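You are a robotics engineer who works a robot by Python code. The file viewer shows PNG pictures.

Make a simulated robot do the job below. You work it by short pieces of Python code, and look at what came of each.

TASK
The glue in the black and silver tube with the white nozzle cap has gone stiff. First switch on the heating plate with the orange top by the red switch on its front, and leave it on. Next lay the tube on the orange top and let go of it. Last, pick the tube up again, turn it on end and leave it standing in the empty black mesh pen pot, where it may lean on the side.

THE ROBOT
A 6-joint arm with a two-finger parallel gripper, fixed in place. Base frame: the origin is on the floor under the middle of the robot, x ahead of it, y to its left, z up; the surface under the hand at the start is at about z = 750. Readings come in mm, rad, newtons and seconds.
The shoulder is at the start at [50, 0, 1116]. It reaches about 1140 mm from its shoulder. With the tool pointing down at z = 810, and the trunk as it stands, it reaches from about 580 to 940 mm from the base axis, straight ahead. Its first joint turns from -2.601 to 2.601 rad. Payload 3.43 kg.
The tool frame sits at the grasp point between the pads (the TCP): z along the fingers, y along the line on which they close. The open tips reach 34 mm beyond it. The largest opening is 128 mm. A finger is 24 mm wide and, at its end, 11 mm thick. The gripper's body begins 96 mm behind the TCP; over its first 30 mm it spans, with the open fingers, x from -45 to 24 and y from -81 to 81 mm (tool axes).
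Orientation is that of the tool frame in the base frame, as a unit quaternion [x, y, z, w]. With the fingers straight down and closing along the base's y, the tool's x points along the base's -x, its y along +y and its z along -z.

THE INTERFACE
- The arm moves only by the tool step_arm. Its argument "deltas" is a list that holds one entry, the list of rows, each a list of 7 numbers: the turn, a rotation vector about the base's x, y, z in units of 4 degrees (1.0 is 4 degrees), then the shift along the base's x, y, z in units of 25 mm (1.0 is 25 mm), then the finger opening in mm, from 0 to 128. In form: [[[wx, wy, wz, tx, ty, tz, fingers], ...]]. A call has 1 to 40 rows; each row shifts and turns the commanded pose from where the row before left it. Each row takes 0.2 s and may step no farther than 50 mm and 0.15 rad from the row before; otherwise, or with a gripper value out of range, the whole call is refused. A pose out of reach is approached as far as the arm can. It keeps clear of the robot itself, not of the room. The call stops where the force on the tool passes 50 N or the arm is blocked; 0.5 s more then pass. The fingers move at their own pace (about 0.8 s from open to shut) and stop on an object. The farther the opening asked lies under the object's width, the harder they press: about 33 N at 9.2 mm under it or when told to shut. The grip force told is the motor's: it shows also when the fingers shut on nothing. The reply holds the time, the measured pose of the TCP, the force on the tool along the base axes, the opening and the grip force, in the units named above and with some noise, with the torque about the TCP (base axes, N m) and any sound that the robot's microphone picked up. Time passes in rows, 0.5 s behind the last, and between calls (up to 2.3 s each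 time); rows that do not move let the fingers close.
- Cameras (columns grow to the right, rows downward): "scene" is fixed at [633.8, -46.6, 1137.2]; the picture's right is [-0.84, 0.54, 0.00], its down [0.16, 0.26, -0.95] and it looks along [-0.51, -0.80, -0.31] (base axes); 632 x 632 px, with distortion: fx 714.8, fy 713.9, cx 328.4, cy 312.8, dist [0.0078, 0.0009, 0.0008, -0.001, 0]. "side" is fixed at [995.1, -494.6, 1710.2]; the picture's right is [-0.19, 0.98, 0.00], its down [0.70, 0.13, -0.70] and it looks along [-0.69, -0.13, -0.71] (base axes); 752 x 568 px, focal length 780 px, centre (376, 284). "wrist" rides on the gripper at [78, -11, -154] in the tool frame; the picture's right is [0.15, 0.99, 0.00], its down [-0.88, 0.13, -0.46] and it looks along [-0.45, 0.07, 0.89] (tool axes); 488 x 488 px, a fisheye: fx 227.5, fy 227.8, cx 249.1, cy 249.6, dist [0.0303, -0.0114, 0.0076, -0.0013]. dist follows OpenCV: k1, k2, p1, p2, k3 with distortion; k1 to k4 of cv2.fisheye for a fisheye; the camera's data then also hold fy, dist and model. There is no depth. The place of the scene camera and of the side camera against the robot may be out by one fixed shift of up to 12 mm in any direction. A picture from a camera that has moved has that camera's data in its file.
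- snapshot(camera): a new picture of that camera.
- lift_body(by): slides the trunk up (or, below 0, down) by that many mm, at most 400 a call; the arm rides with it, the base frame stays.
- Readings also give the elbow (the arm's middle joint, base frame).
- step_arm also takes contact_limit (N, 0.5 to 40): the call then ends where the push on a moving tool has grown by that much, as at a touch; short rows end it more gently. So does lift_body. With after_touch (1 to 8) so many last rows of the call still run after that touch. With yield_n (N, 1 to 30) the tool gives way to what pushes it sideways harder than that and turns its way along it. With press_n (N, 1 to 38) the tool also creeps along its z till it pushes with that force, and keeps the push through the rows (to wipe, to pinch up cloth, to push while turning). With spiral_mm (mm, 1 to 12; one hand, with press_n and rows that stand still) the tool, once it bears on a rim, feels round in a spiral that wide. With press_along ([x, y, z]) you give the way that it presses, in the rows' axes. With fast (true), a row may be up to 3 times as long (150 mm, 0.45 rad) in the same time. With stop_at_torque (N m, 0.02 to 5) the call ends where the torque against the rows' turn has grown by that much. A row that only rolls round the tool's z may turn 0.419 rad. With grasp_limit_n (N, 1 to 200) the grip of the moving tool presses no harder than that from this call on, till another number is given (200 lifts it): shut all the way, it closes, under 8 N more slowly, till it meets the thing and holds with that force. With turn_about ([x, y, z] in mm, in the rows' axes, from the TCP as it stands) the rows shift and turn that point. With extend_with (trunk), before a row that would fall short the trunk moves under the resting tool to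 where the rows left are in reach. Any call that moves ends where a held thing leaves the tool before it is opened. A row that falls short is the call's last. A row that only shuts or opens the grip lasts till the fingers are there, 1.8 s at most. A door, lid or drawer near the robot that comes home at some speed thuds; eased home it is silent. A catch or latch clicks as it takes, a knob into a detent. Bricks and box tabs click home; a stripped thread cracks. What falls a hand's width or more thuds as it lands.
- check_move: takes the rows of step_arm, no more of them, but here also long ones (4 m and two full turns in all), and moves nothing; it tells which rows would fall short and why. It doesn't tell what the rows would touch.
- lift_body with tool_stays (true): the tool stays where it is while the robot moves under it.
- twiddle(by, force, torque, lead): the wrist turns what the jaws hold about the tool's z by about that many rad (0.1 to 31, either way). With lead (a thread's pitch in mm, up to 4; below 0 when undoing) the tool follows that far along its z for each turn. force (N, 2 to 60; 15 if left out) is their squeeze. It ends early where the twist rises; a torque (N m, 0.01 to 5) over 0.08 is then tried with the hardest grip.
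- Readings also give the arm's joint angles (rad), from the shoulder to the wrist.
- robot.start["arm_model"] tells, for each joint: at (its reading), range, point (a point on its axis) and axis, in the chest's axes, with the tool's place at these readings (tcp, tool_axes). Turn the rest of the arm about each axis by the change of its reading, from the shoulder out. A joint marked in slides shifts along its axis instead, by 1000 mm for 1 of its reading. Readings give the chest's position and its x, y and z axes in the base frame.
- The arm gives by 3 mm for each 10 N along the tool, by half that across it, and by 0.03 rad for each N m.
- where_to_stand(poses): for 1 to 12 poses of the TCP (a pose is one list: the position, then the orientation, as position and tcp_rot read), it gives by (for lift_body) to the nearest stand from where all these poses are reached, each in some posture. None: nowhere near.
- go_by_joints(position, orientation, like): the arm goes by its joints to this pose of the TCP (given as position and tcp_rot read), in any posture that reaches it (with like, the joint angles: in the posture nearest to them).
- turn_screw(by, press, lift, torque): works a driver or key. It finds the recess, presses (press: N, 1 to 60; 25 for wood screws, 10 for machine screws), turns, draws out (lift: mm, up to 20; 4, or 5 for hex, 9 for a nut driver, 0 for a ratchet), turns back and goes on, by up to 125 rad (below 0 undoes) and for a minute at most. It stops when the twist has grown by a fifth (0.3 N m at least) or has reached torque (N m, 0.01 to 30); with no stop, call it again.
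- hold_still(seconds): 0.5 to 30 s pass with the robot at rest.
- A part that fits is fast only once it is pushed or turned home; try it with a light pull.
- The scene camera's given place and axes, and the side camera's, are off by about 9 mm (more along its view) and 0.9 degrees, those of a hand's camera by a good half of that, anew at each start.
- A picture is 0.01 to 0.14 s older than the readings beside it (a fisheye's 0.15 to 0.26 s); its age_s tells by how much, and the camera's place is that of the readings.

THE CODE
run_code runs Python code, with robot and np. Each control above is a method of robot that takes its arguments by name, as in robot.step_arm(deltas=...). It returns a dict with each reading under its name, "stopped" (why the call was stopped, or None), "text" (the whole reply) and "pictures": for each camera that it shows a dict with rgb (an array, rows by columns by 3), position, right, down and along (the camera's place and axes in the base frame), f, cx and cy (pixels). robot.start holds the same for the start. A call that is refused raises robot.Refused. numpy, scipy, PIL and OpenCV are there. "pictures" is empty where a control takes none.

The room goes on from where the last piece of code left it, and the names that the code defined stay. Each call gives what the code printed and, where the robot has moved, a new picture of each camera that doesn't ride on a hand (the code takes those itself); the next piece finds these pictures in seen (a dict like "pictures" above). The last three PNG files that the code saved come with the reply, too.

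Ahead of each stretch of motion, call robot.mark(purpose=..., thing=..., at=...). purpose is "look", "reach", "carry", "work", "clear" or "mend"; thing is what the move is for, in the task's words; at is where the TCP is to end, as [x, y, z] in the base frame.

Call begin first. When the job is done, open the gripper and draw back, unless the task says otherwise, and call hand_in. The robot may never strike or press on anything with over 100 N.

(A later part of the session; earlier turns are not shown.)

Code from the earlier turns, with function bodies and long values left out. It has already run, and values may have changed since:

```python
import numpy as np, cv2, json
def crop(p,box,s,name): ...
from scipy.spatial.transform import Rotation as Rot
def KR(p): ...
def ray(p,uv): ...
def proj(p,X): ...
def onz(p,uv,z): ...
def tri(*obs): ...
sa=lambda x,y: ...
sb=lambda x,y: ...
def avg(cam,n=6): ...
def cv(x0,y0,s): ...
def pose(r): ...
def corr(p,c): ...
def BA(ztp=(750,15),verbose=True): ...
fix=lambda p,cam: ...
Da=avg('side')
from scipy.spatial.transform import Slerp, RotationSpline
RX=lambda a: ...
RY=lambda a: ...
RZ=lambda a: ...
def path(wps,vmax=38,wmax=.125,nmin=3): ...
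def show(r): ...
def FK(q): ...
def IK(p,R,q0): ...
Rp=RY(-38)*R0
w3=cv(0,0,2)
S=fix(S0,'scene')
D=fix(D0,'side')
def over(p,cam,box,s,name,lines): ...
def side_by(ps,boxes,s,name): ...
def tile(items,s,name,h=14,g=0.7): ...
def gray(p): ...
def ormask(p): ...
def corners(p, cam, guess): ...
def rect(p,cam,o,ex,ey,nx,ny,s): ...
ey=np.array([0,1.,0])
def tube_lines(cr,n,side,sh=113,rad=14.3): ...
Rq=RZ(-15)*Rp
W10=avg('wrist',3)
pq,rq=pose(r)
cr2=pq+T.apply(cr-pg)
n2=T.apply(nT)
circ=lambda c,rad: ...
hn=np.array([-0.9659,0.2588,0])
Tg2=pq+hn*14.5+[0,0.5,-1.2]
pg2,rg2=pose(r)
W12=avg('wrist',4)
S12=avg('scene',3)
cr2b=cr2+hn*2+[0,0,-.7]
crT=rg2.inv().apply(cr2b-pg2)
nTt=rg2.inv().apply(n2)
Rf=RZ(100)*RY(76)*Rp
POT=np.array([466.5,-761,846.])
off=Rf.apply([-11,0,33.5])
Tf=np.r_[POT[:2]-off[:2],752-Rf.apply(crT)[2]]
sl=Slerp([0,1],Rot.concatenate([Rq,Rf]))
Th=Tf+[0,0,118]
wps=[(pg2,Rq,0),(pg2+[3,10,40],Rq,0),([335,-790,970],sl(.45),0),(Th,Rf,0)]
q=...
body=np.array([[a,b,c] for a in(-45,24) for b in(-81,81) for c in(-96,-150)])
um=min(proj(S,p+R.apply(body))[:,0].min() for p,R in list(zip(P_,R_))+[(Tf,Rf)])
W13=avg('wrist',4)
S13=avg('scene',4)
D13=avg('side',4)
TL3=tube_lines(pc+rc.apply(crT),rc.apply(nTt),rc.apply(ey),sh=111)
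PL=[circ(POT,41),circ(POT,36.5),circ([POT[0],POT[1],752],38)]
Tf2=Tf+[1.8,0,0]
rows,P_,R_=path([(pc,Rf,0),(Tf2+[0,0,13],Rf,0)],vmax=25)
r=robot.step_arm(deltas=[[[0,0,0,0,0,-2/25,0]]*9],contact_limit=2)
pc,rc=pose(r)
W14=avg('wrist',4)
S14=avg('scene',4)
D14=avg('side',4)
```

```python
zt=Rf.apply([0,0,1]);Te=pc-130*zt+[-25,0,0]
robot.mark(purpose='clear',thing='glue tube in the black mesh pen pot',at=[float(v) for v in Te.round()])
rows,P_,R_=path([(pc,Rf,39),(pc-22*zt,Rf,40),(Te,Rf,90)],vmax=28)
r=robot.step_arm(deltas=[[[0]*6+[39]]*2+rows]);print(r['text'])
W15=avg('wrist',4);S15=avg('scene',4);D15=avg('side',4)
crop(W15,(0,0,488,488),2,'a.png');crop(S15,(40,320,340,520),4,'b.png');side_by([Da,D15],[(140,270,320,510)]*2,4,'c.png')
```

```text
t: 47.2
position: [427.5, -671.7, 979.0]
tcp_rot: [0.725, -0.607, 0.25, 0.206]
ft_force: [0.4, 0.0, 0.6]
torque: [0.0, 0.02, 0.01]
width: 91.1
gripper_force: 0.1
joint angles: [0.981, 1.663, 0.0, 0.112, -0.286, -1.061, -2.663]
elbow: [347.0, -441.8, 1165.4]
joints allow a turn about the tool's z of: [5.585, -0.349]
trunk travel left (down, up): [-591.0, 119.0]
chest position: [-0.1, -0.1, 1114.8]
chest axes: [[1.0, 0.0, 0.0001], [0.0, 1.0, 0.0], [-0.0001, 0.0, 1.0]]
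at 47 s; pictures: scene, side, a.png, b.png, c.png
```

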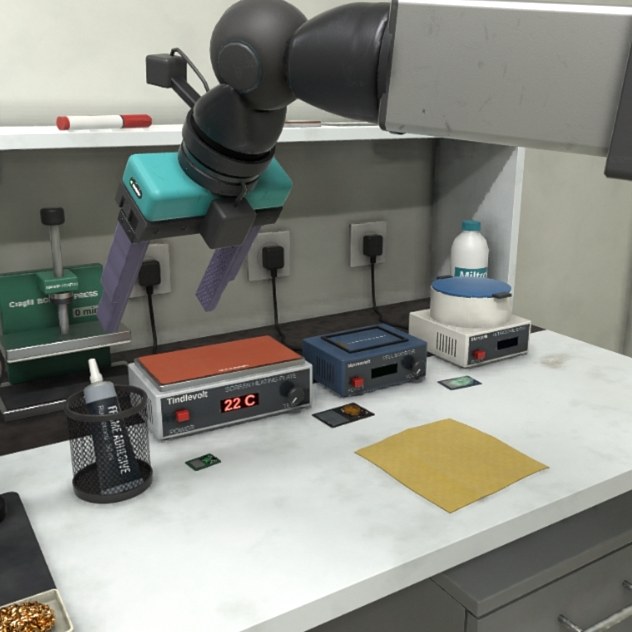

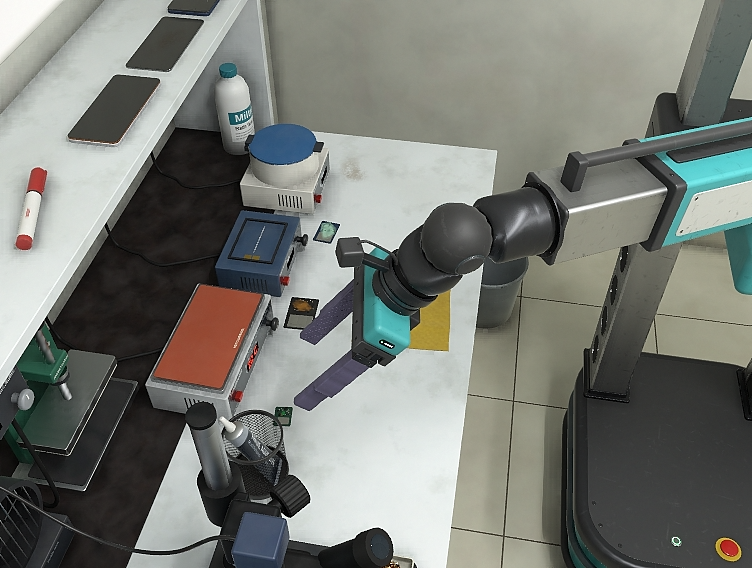

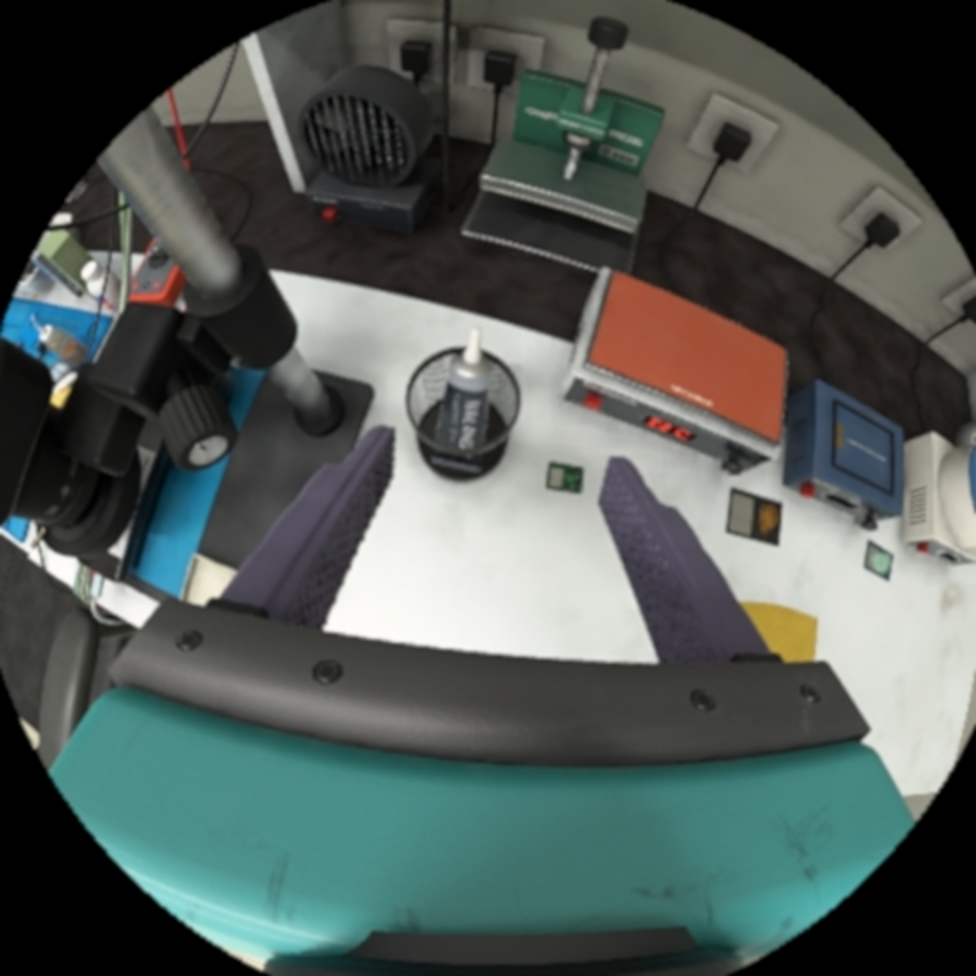

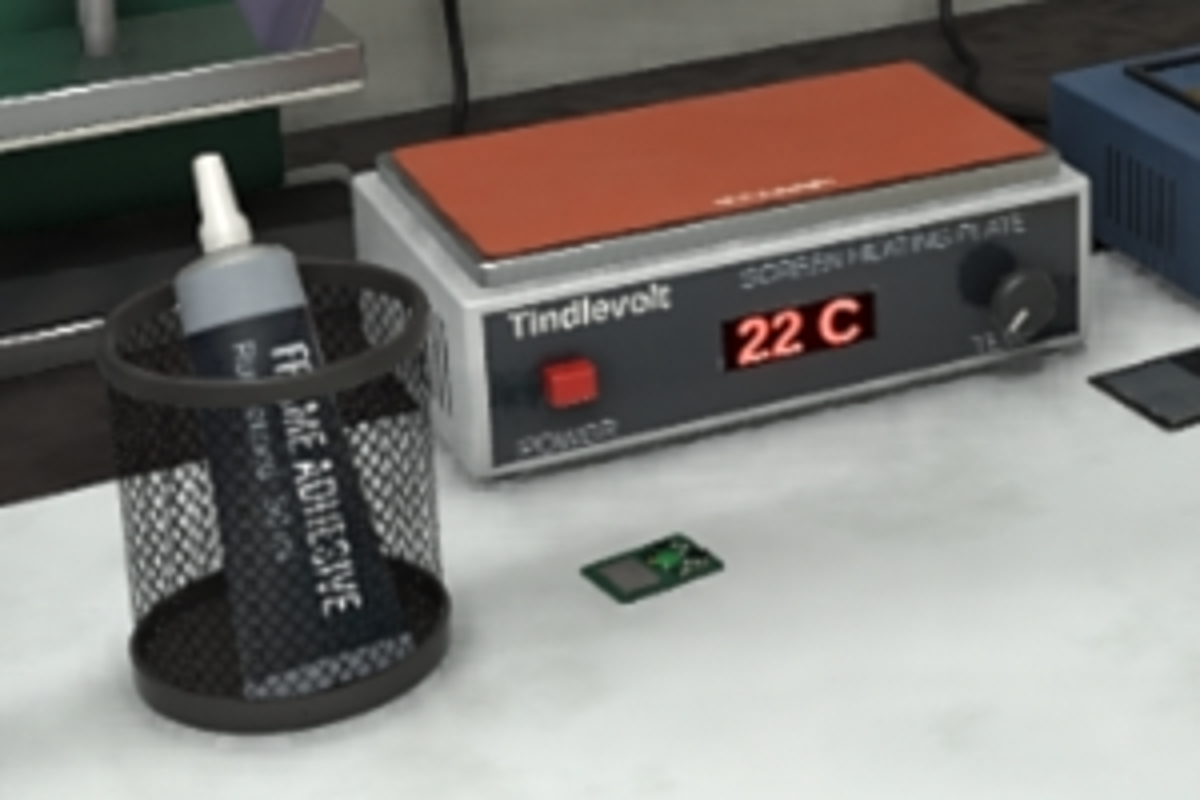

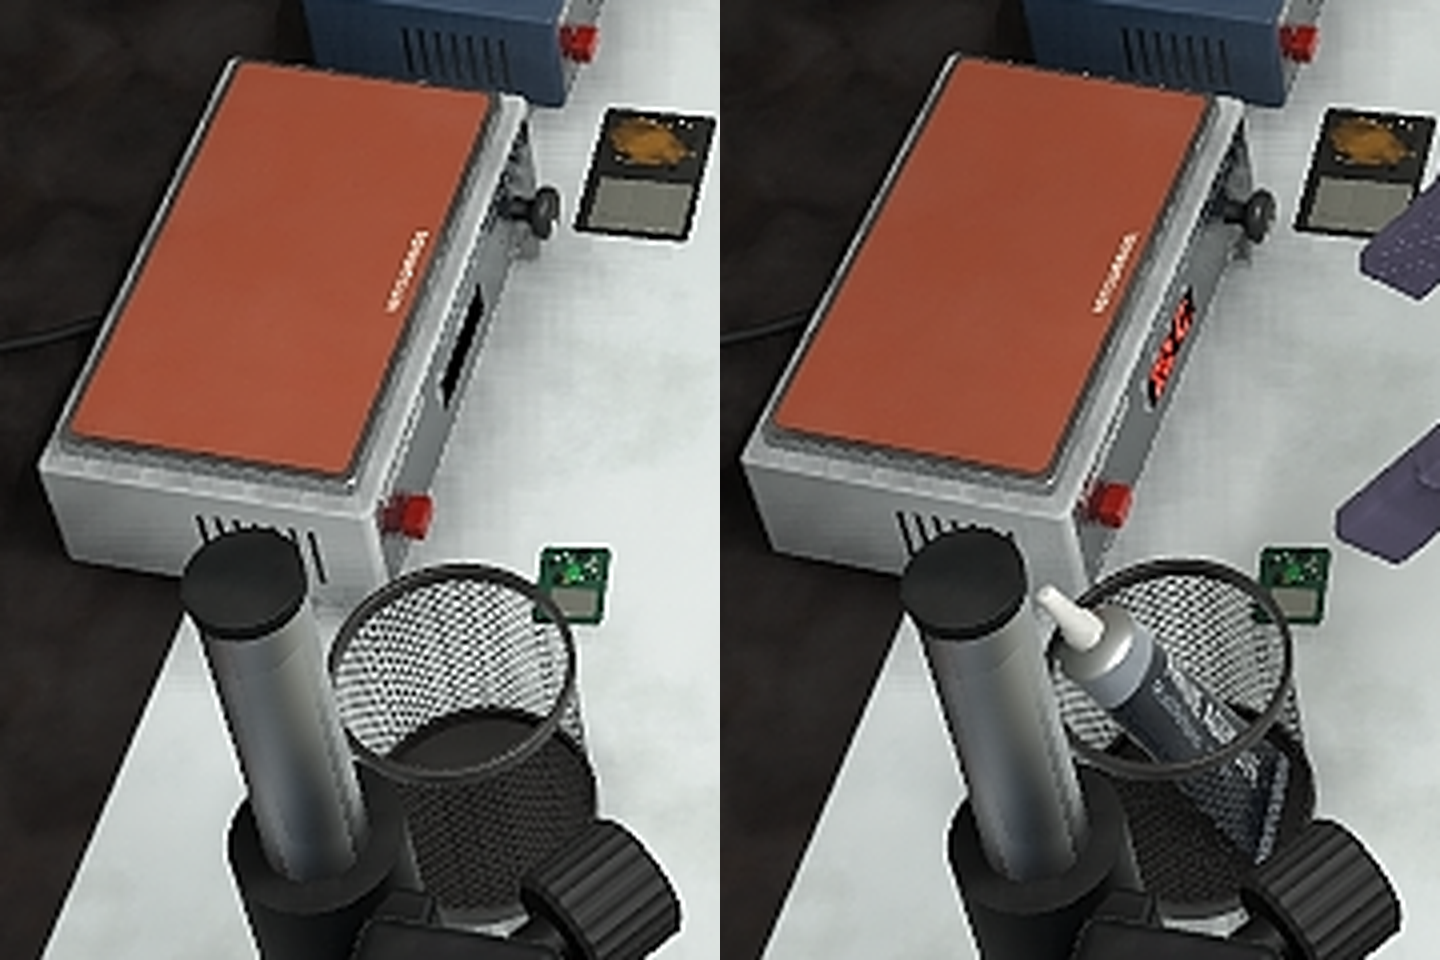

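```python
s5=cv(40,320,4);d5=cv(140,270,4);Wc=fix(W15,'wrist')
tp=tri((S,s5(207,157)),(D,d5(1044-720,596)),(Wc,w3(476,333)))
c1=tri((S,s5(247,703)),(D,d5(1264-720,864)),(Wc,w3(432,463)))
c2=tri((S,s5(416,655)),(D,d5(1287-720,765)),(Wc,w3(481,471)))
print(tp,c1,c2)
ax=tp[0]-(c1[0]+c2[0])/2;print(np.linalg.norm(ax),np.degrees(np.arccos(ax[2]/np.linalg.norm(ax))))
print([np.linalg.norm(c[0][:2]-POT[:2]) for c in(c1,c2)])
S16=avg('scene',4);D16=avg('side',4);W16=avg('wrist',4)
side_by([S15,S16],[(50,340,170,510)]*2,5,'a.png');side_by([D15,D16],[(200,395,310,510)]*2,6,'b.png');crop(W16,(185,150,280,250),9,'c.png')
```

```text
(array([ 468.874, -797.646,  879.711]), [1.1, 1.0, 1.0]) (array([ 485.121, -732.935,  757.047]), [0.7, 1.2, 0.6]) (array([ 441.763, -738.035,  753.432]), [1.5, 1.4, 1.2])
139.23609820625742 26.624812193926704
[np.float64(33.68117223995449), np.float64(33.753292042525665)]
at 47 s; pictures: a.png, b.png, c.png
```

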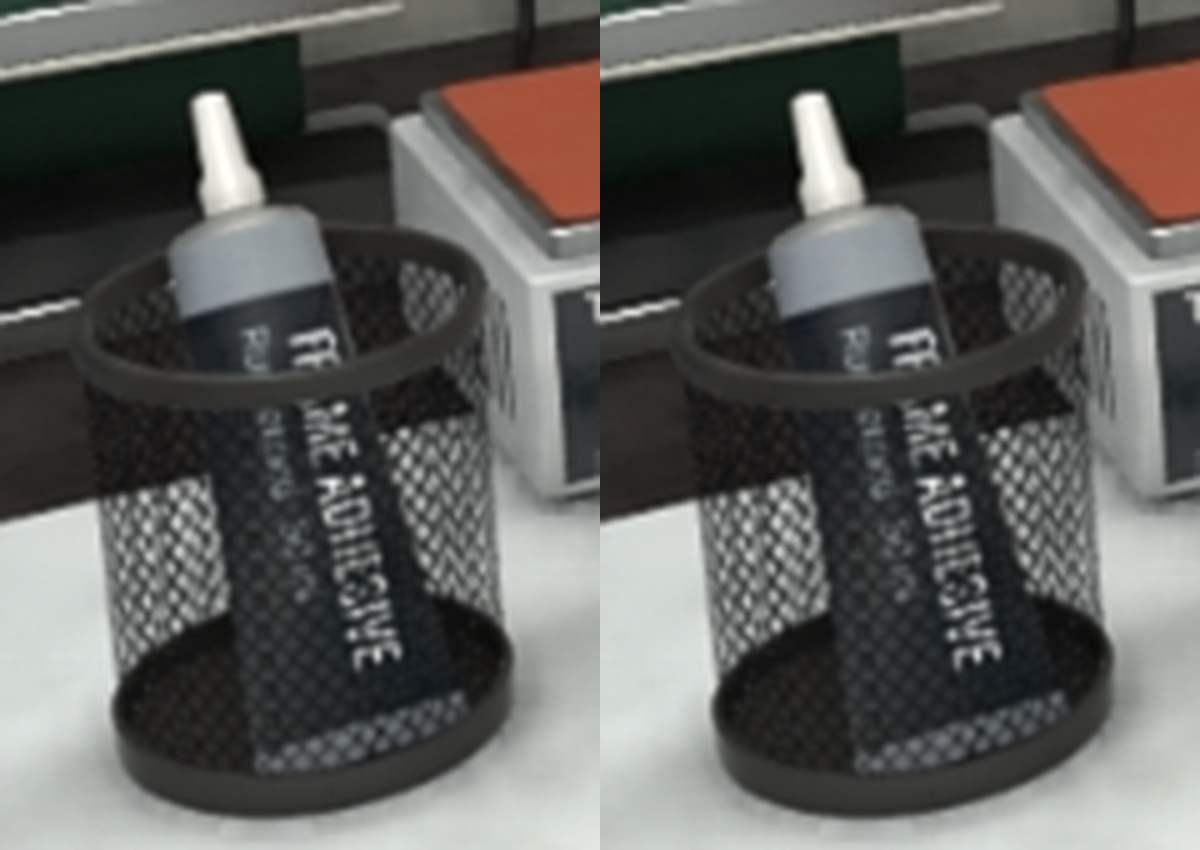

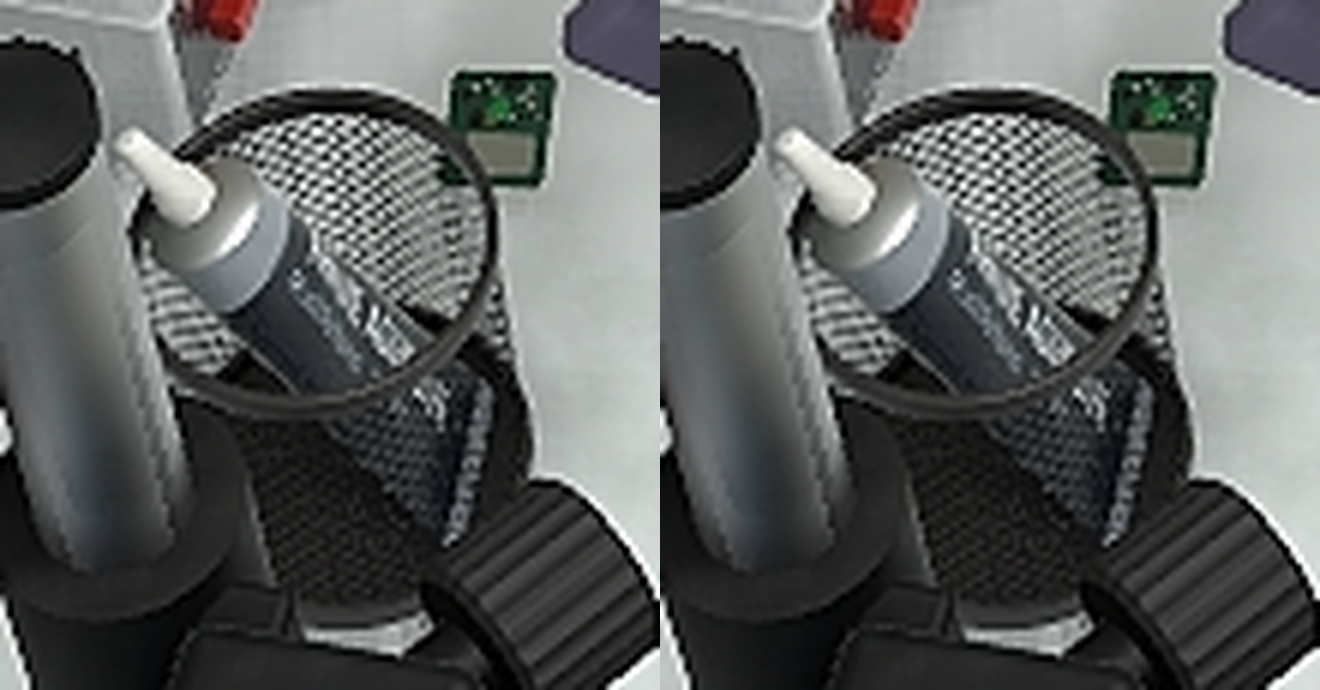

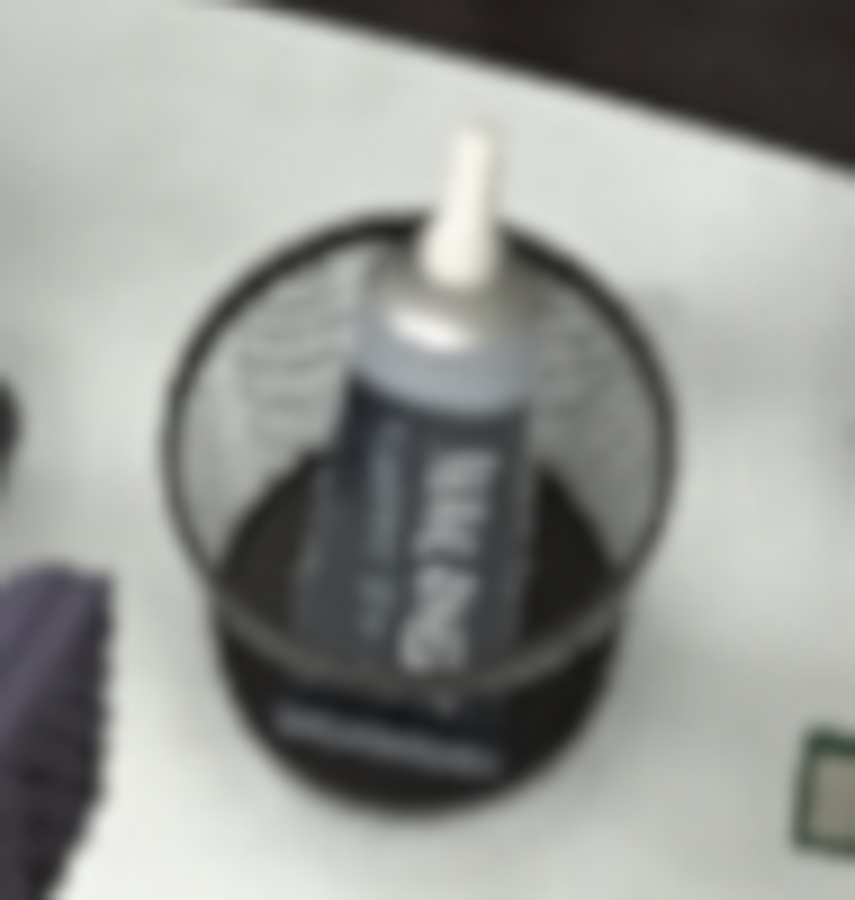

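Request:
hand_in()

```text
Handed in.
```

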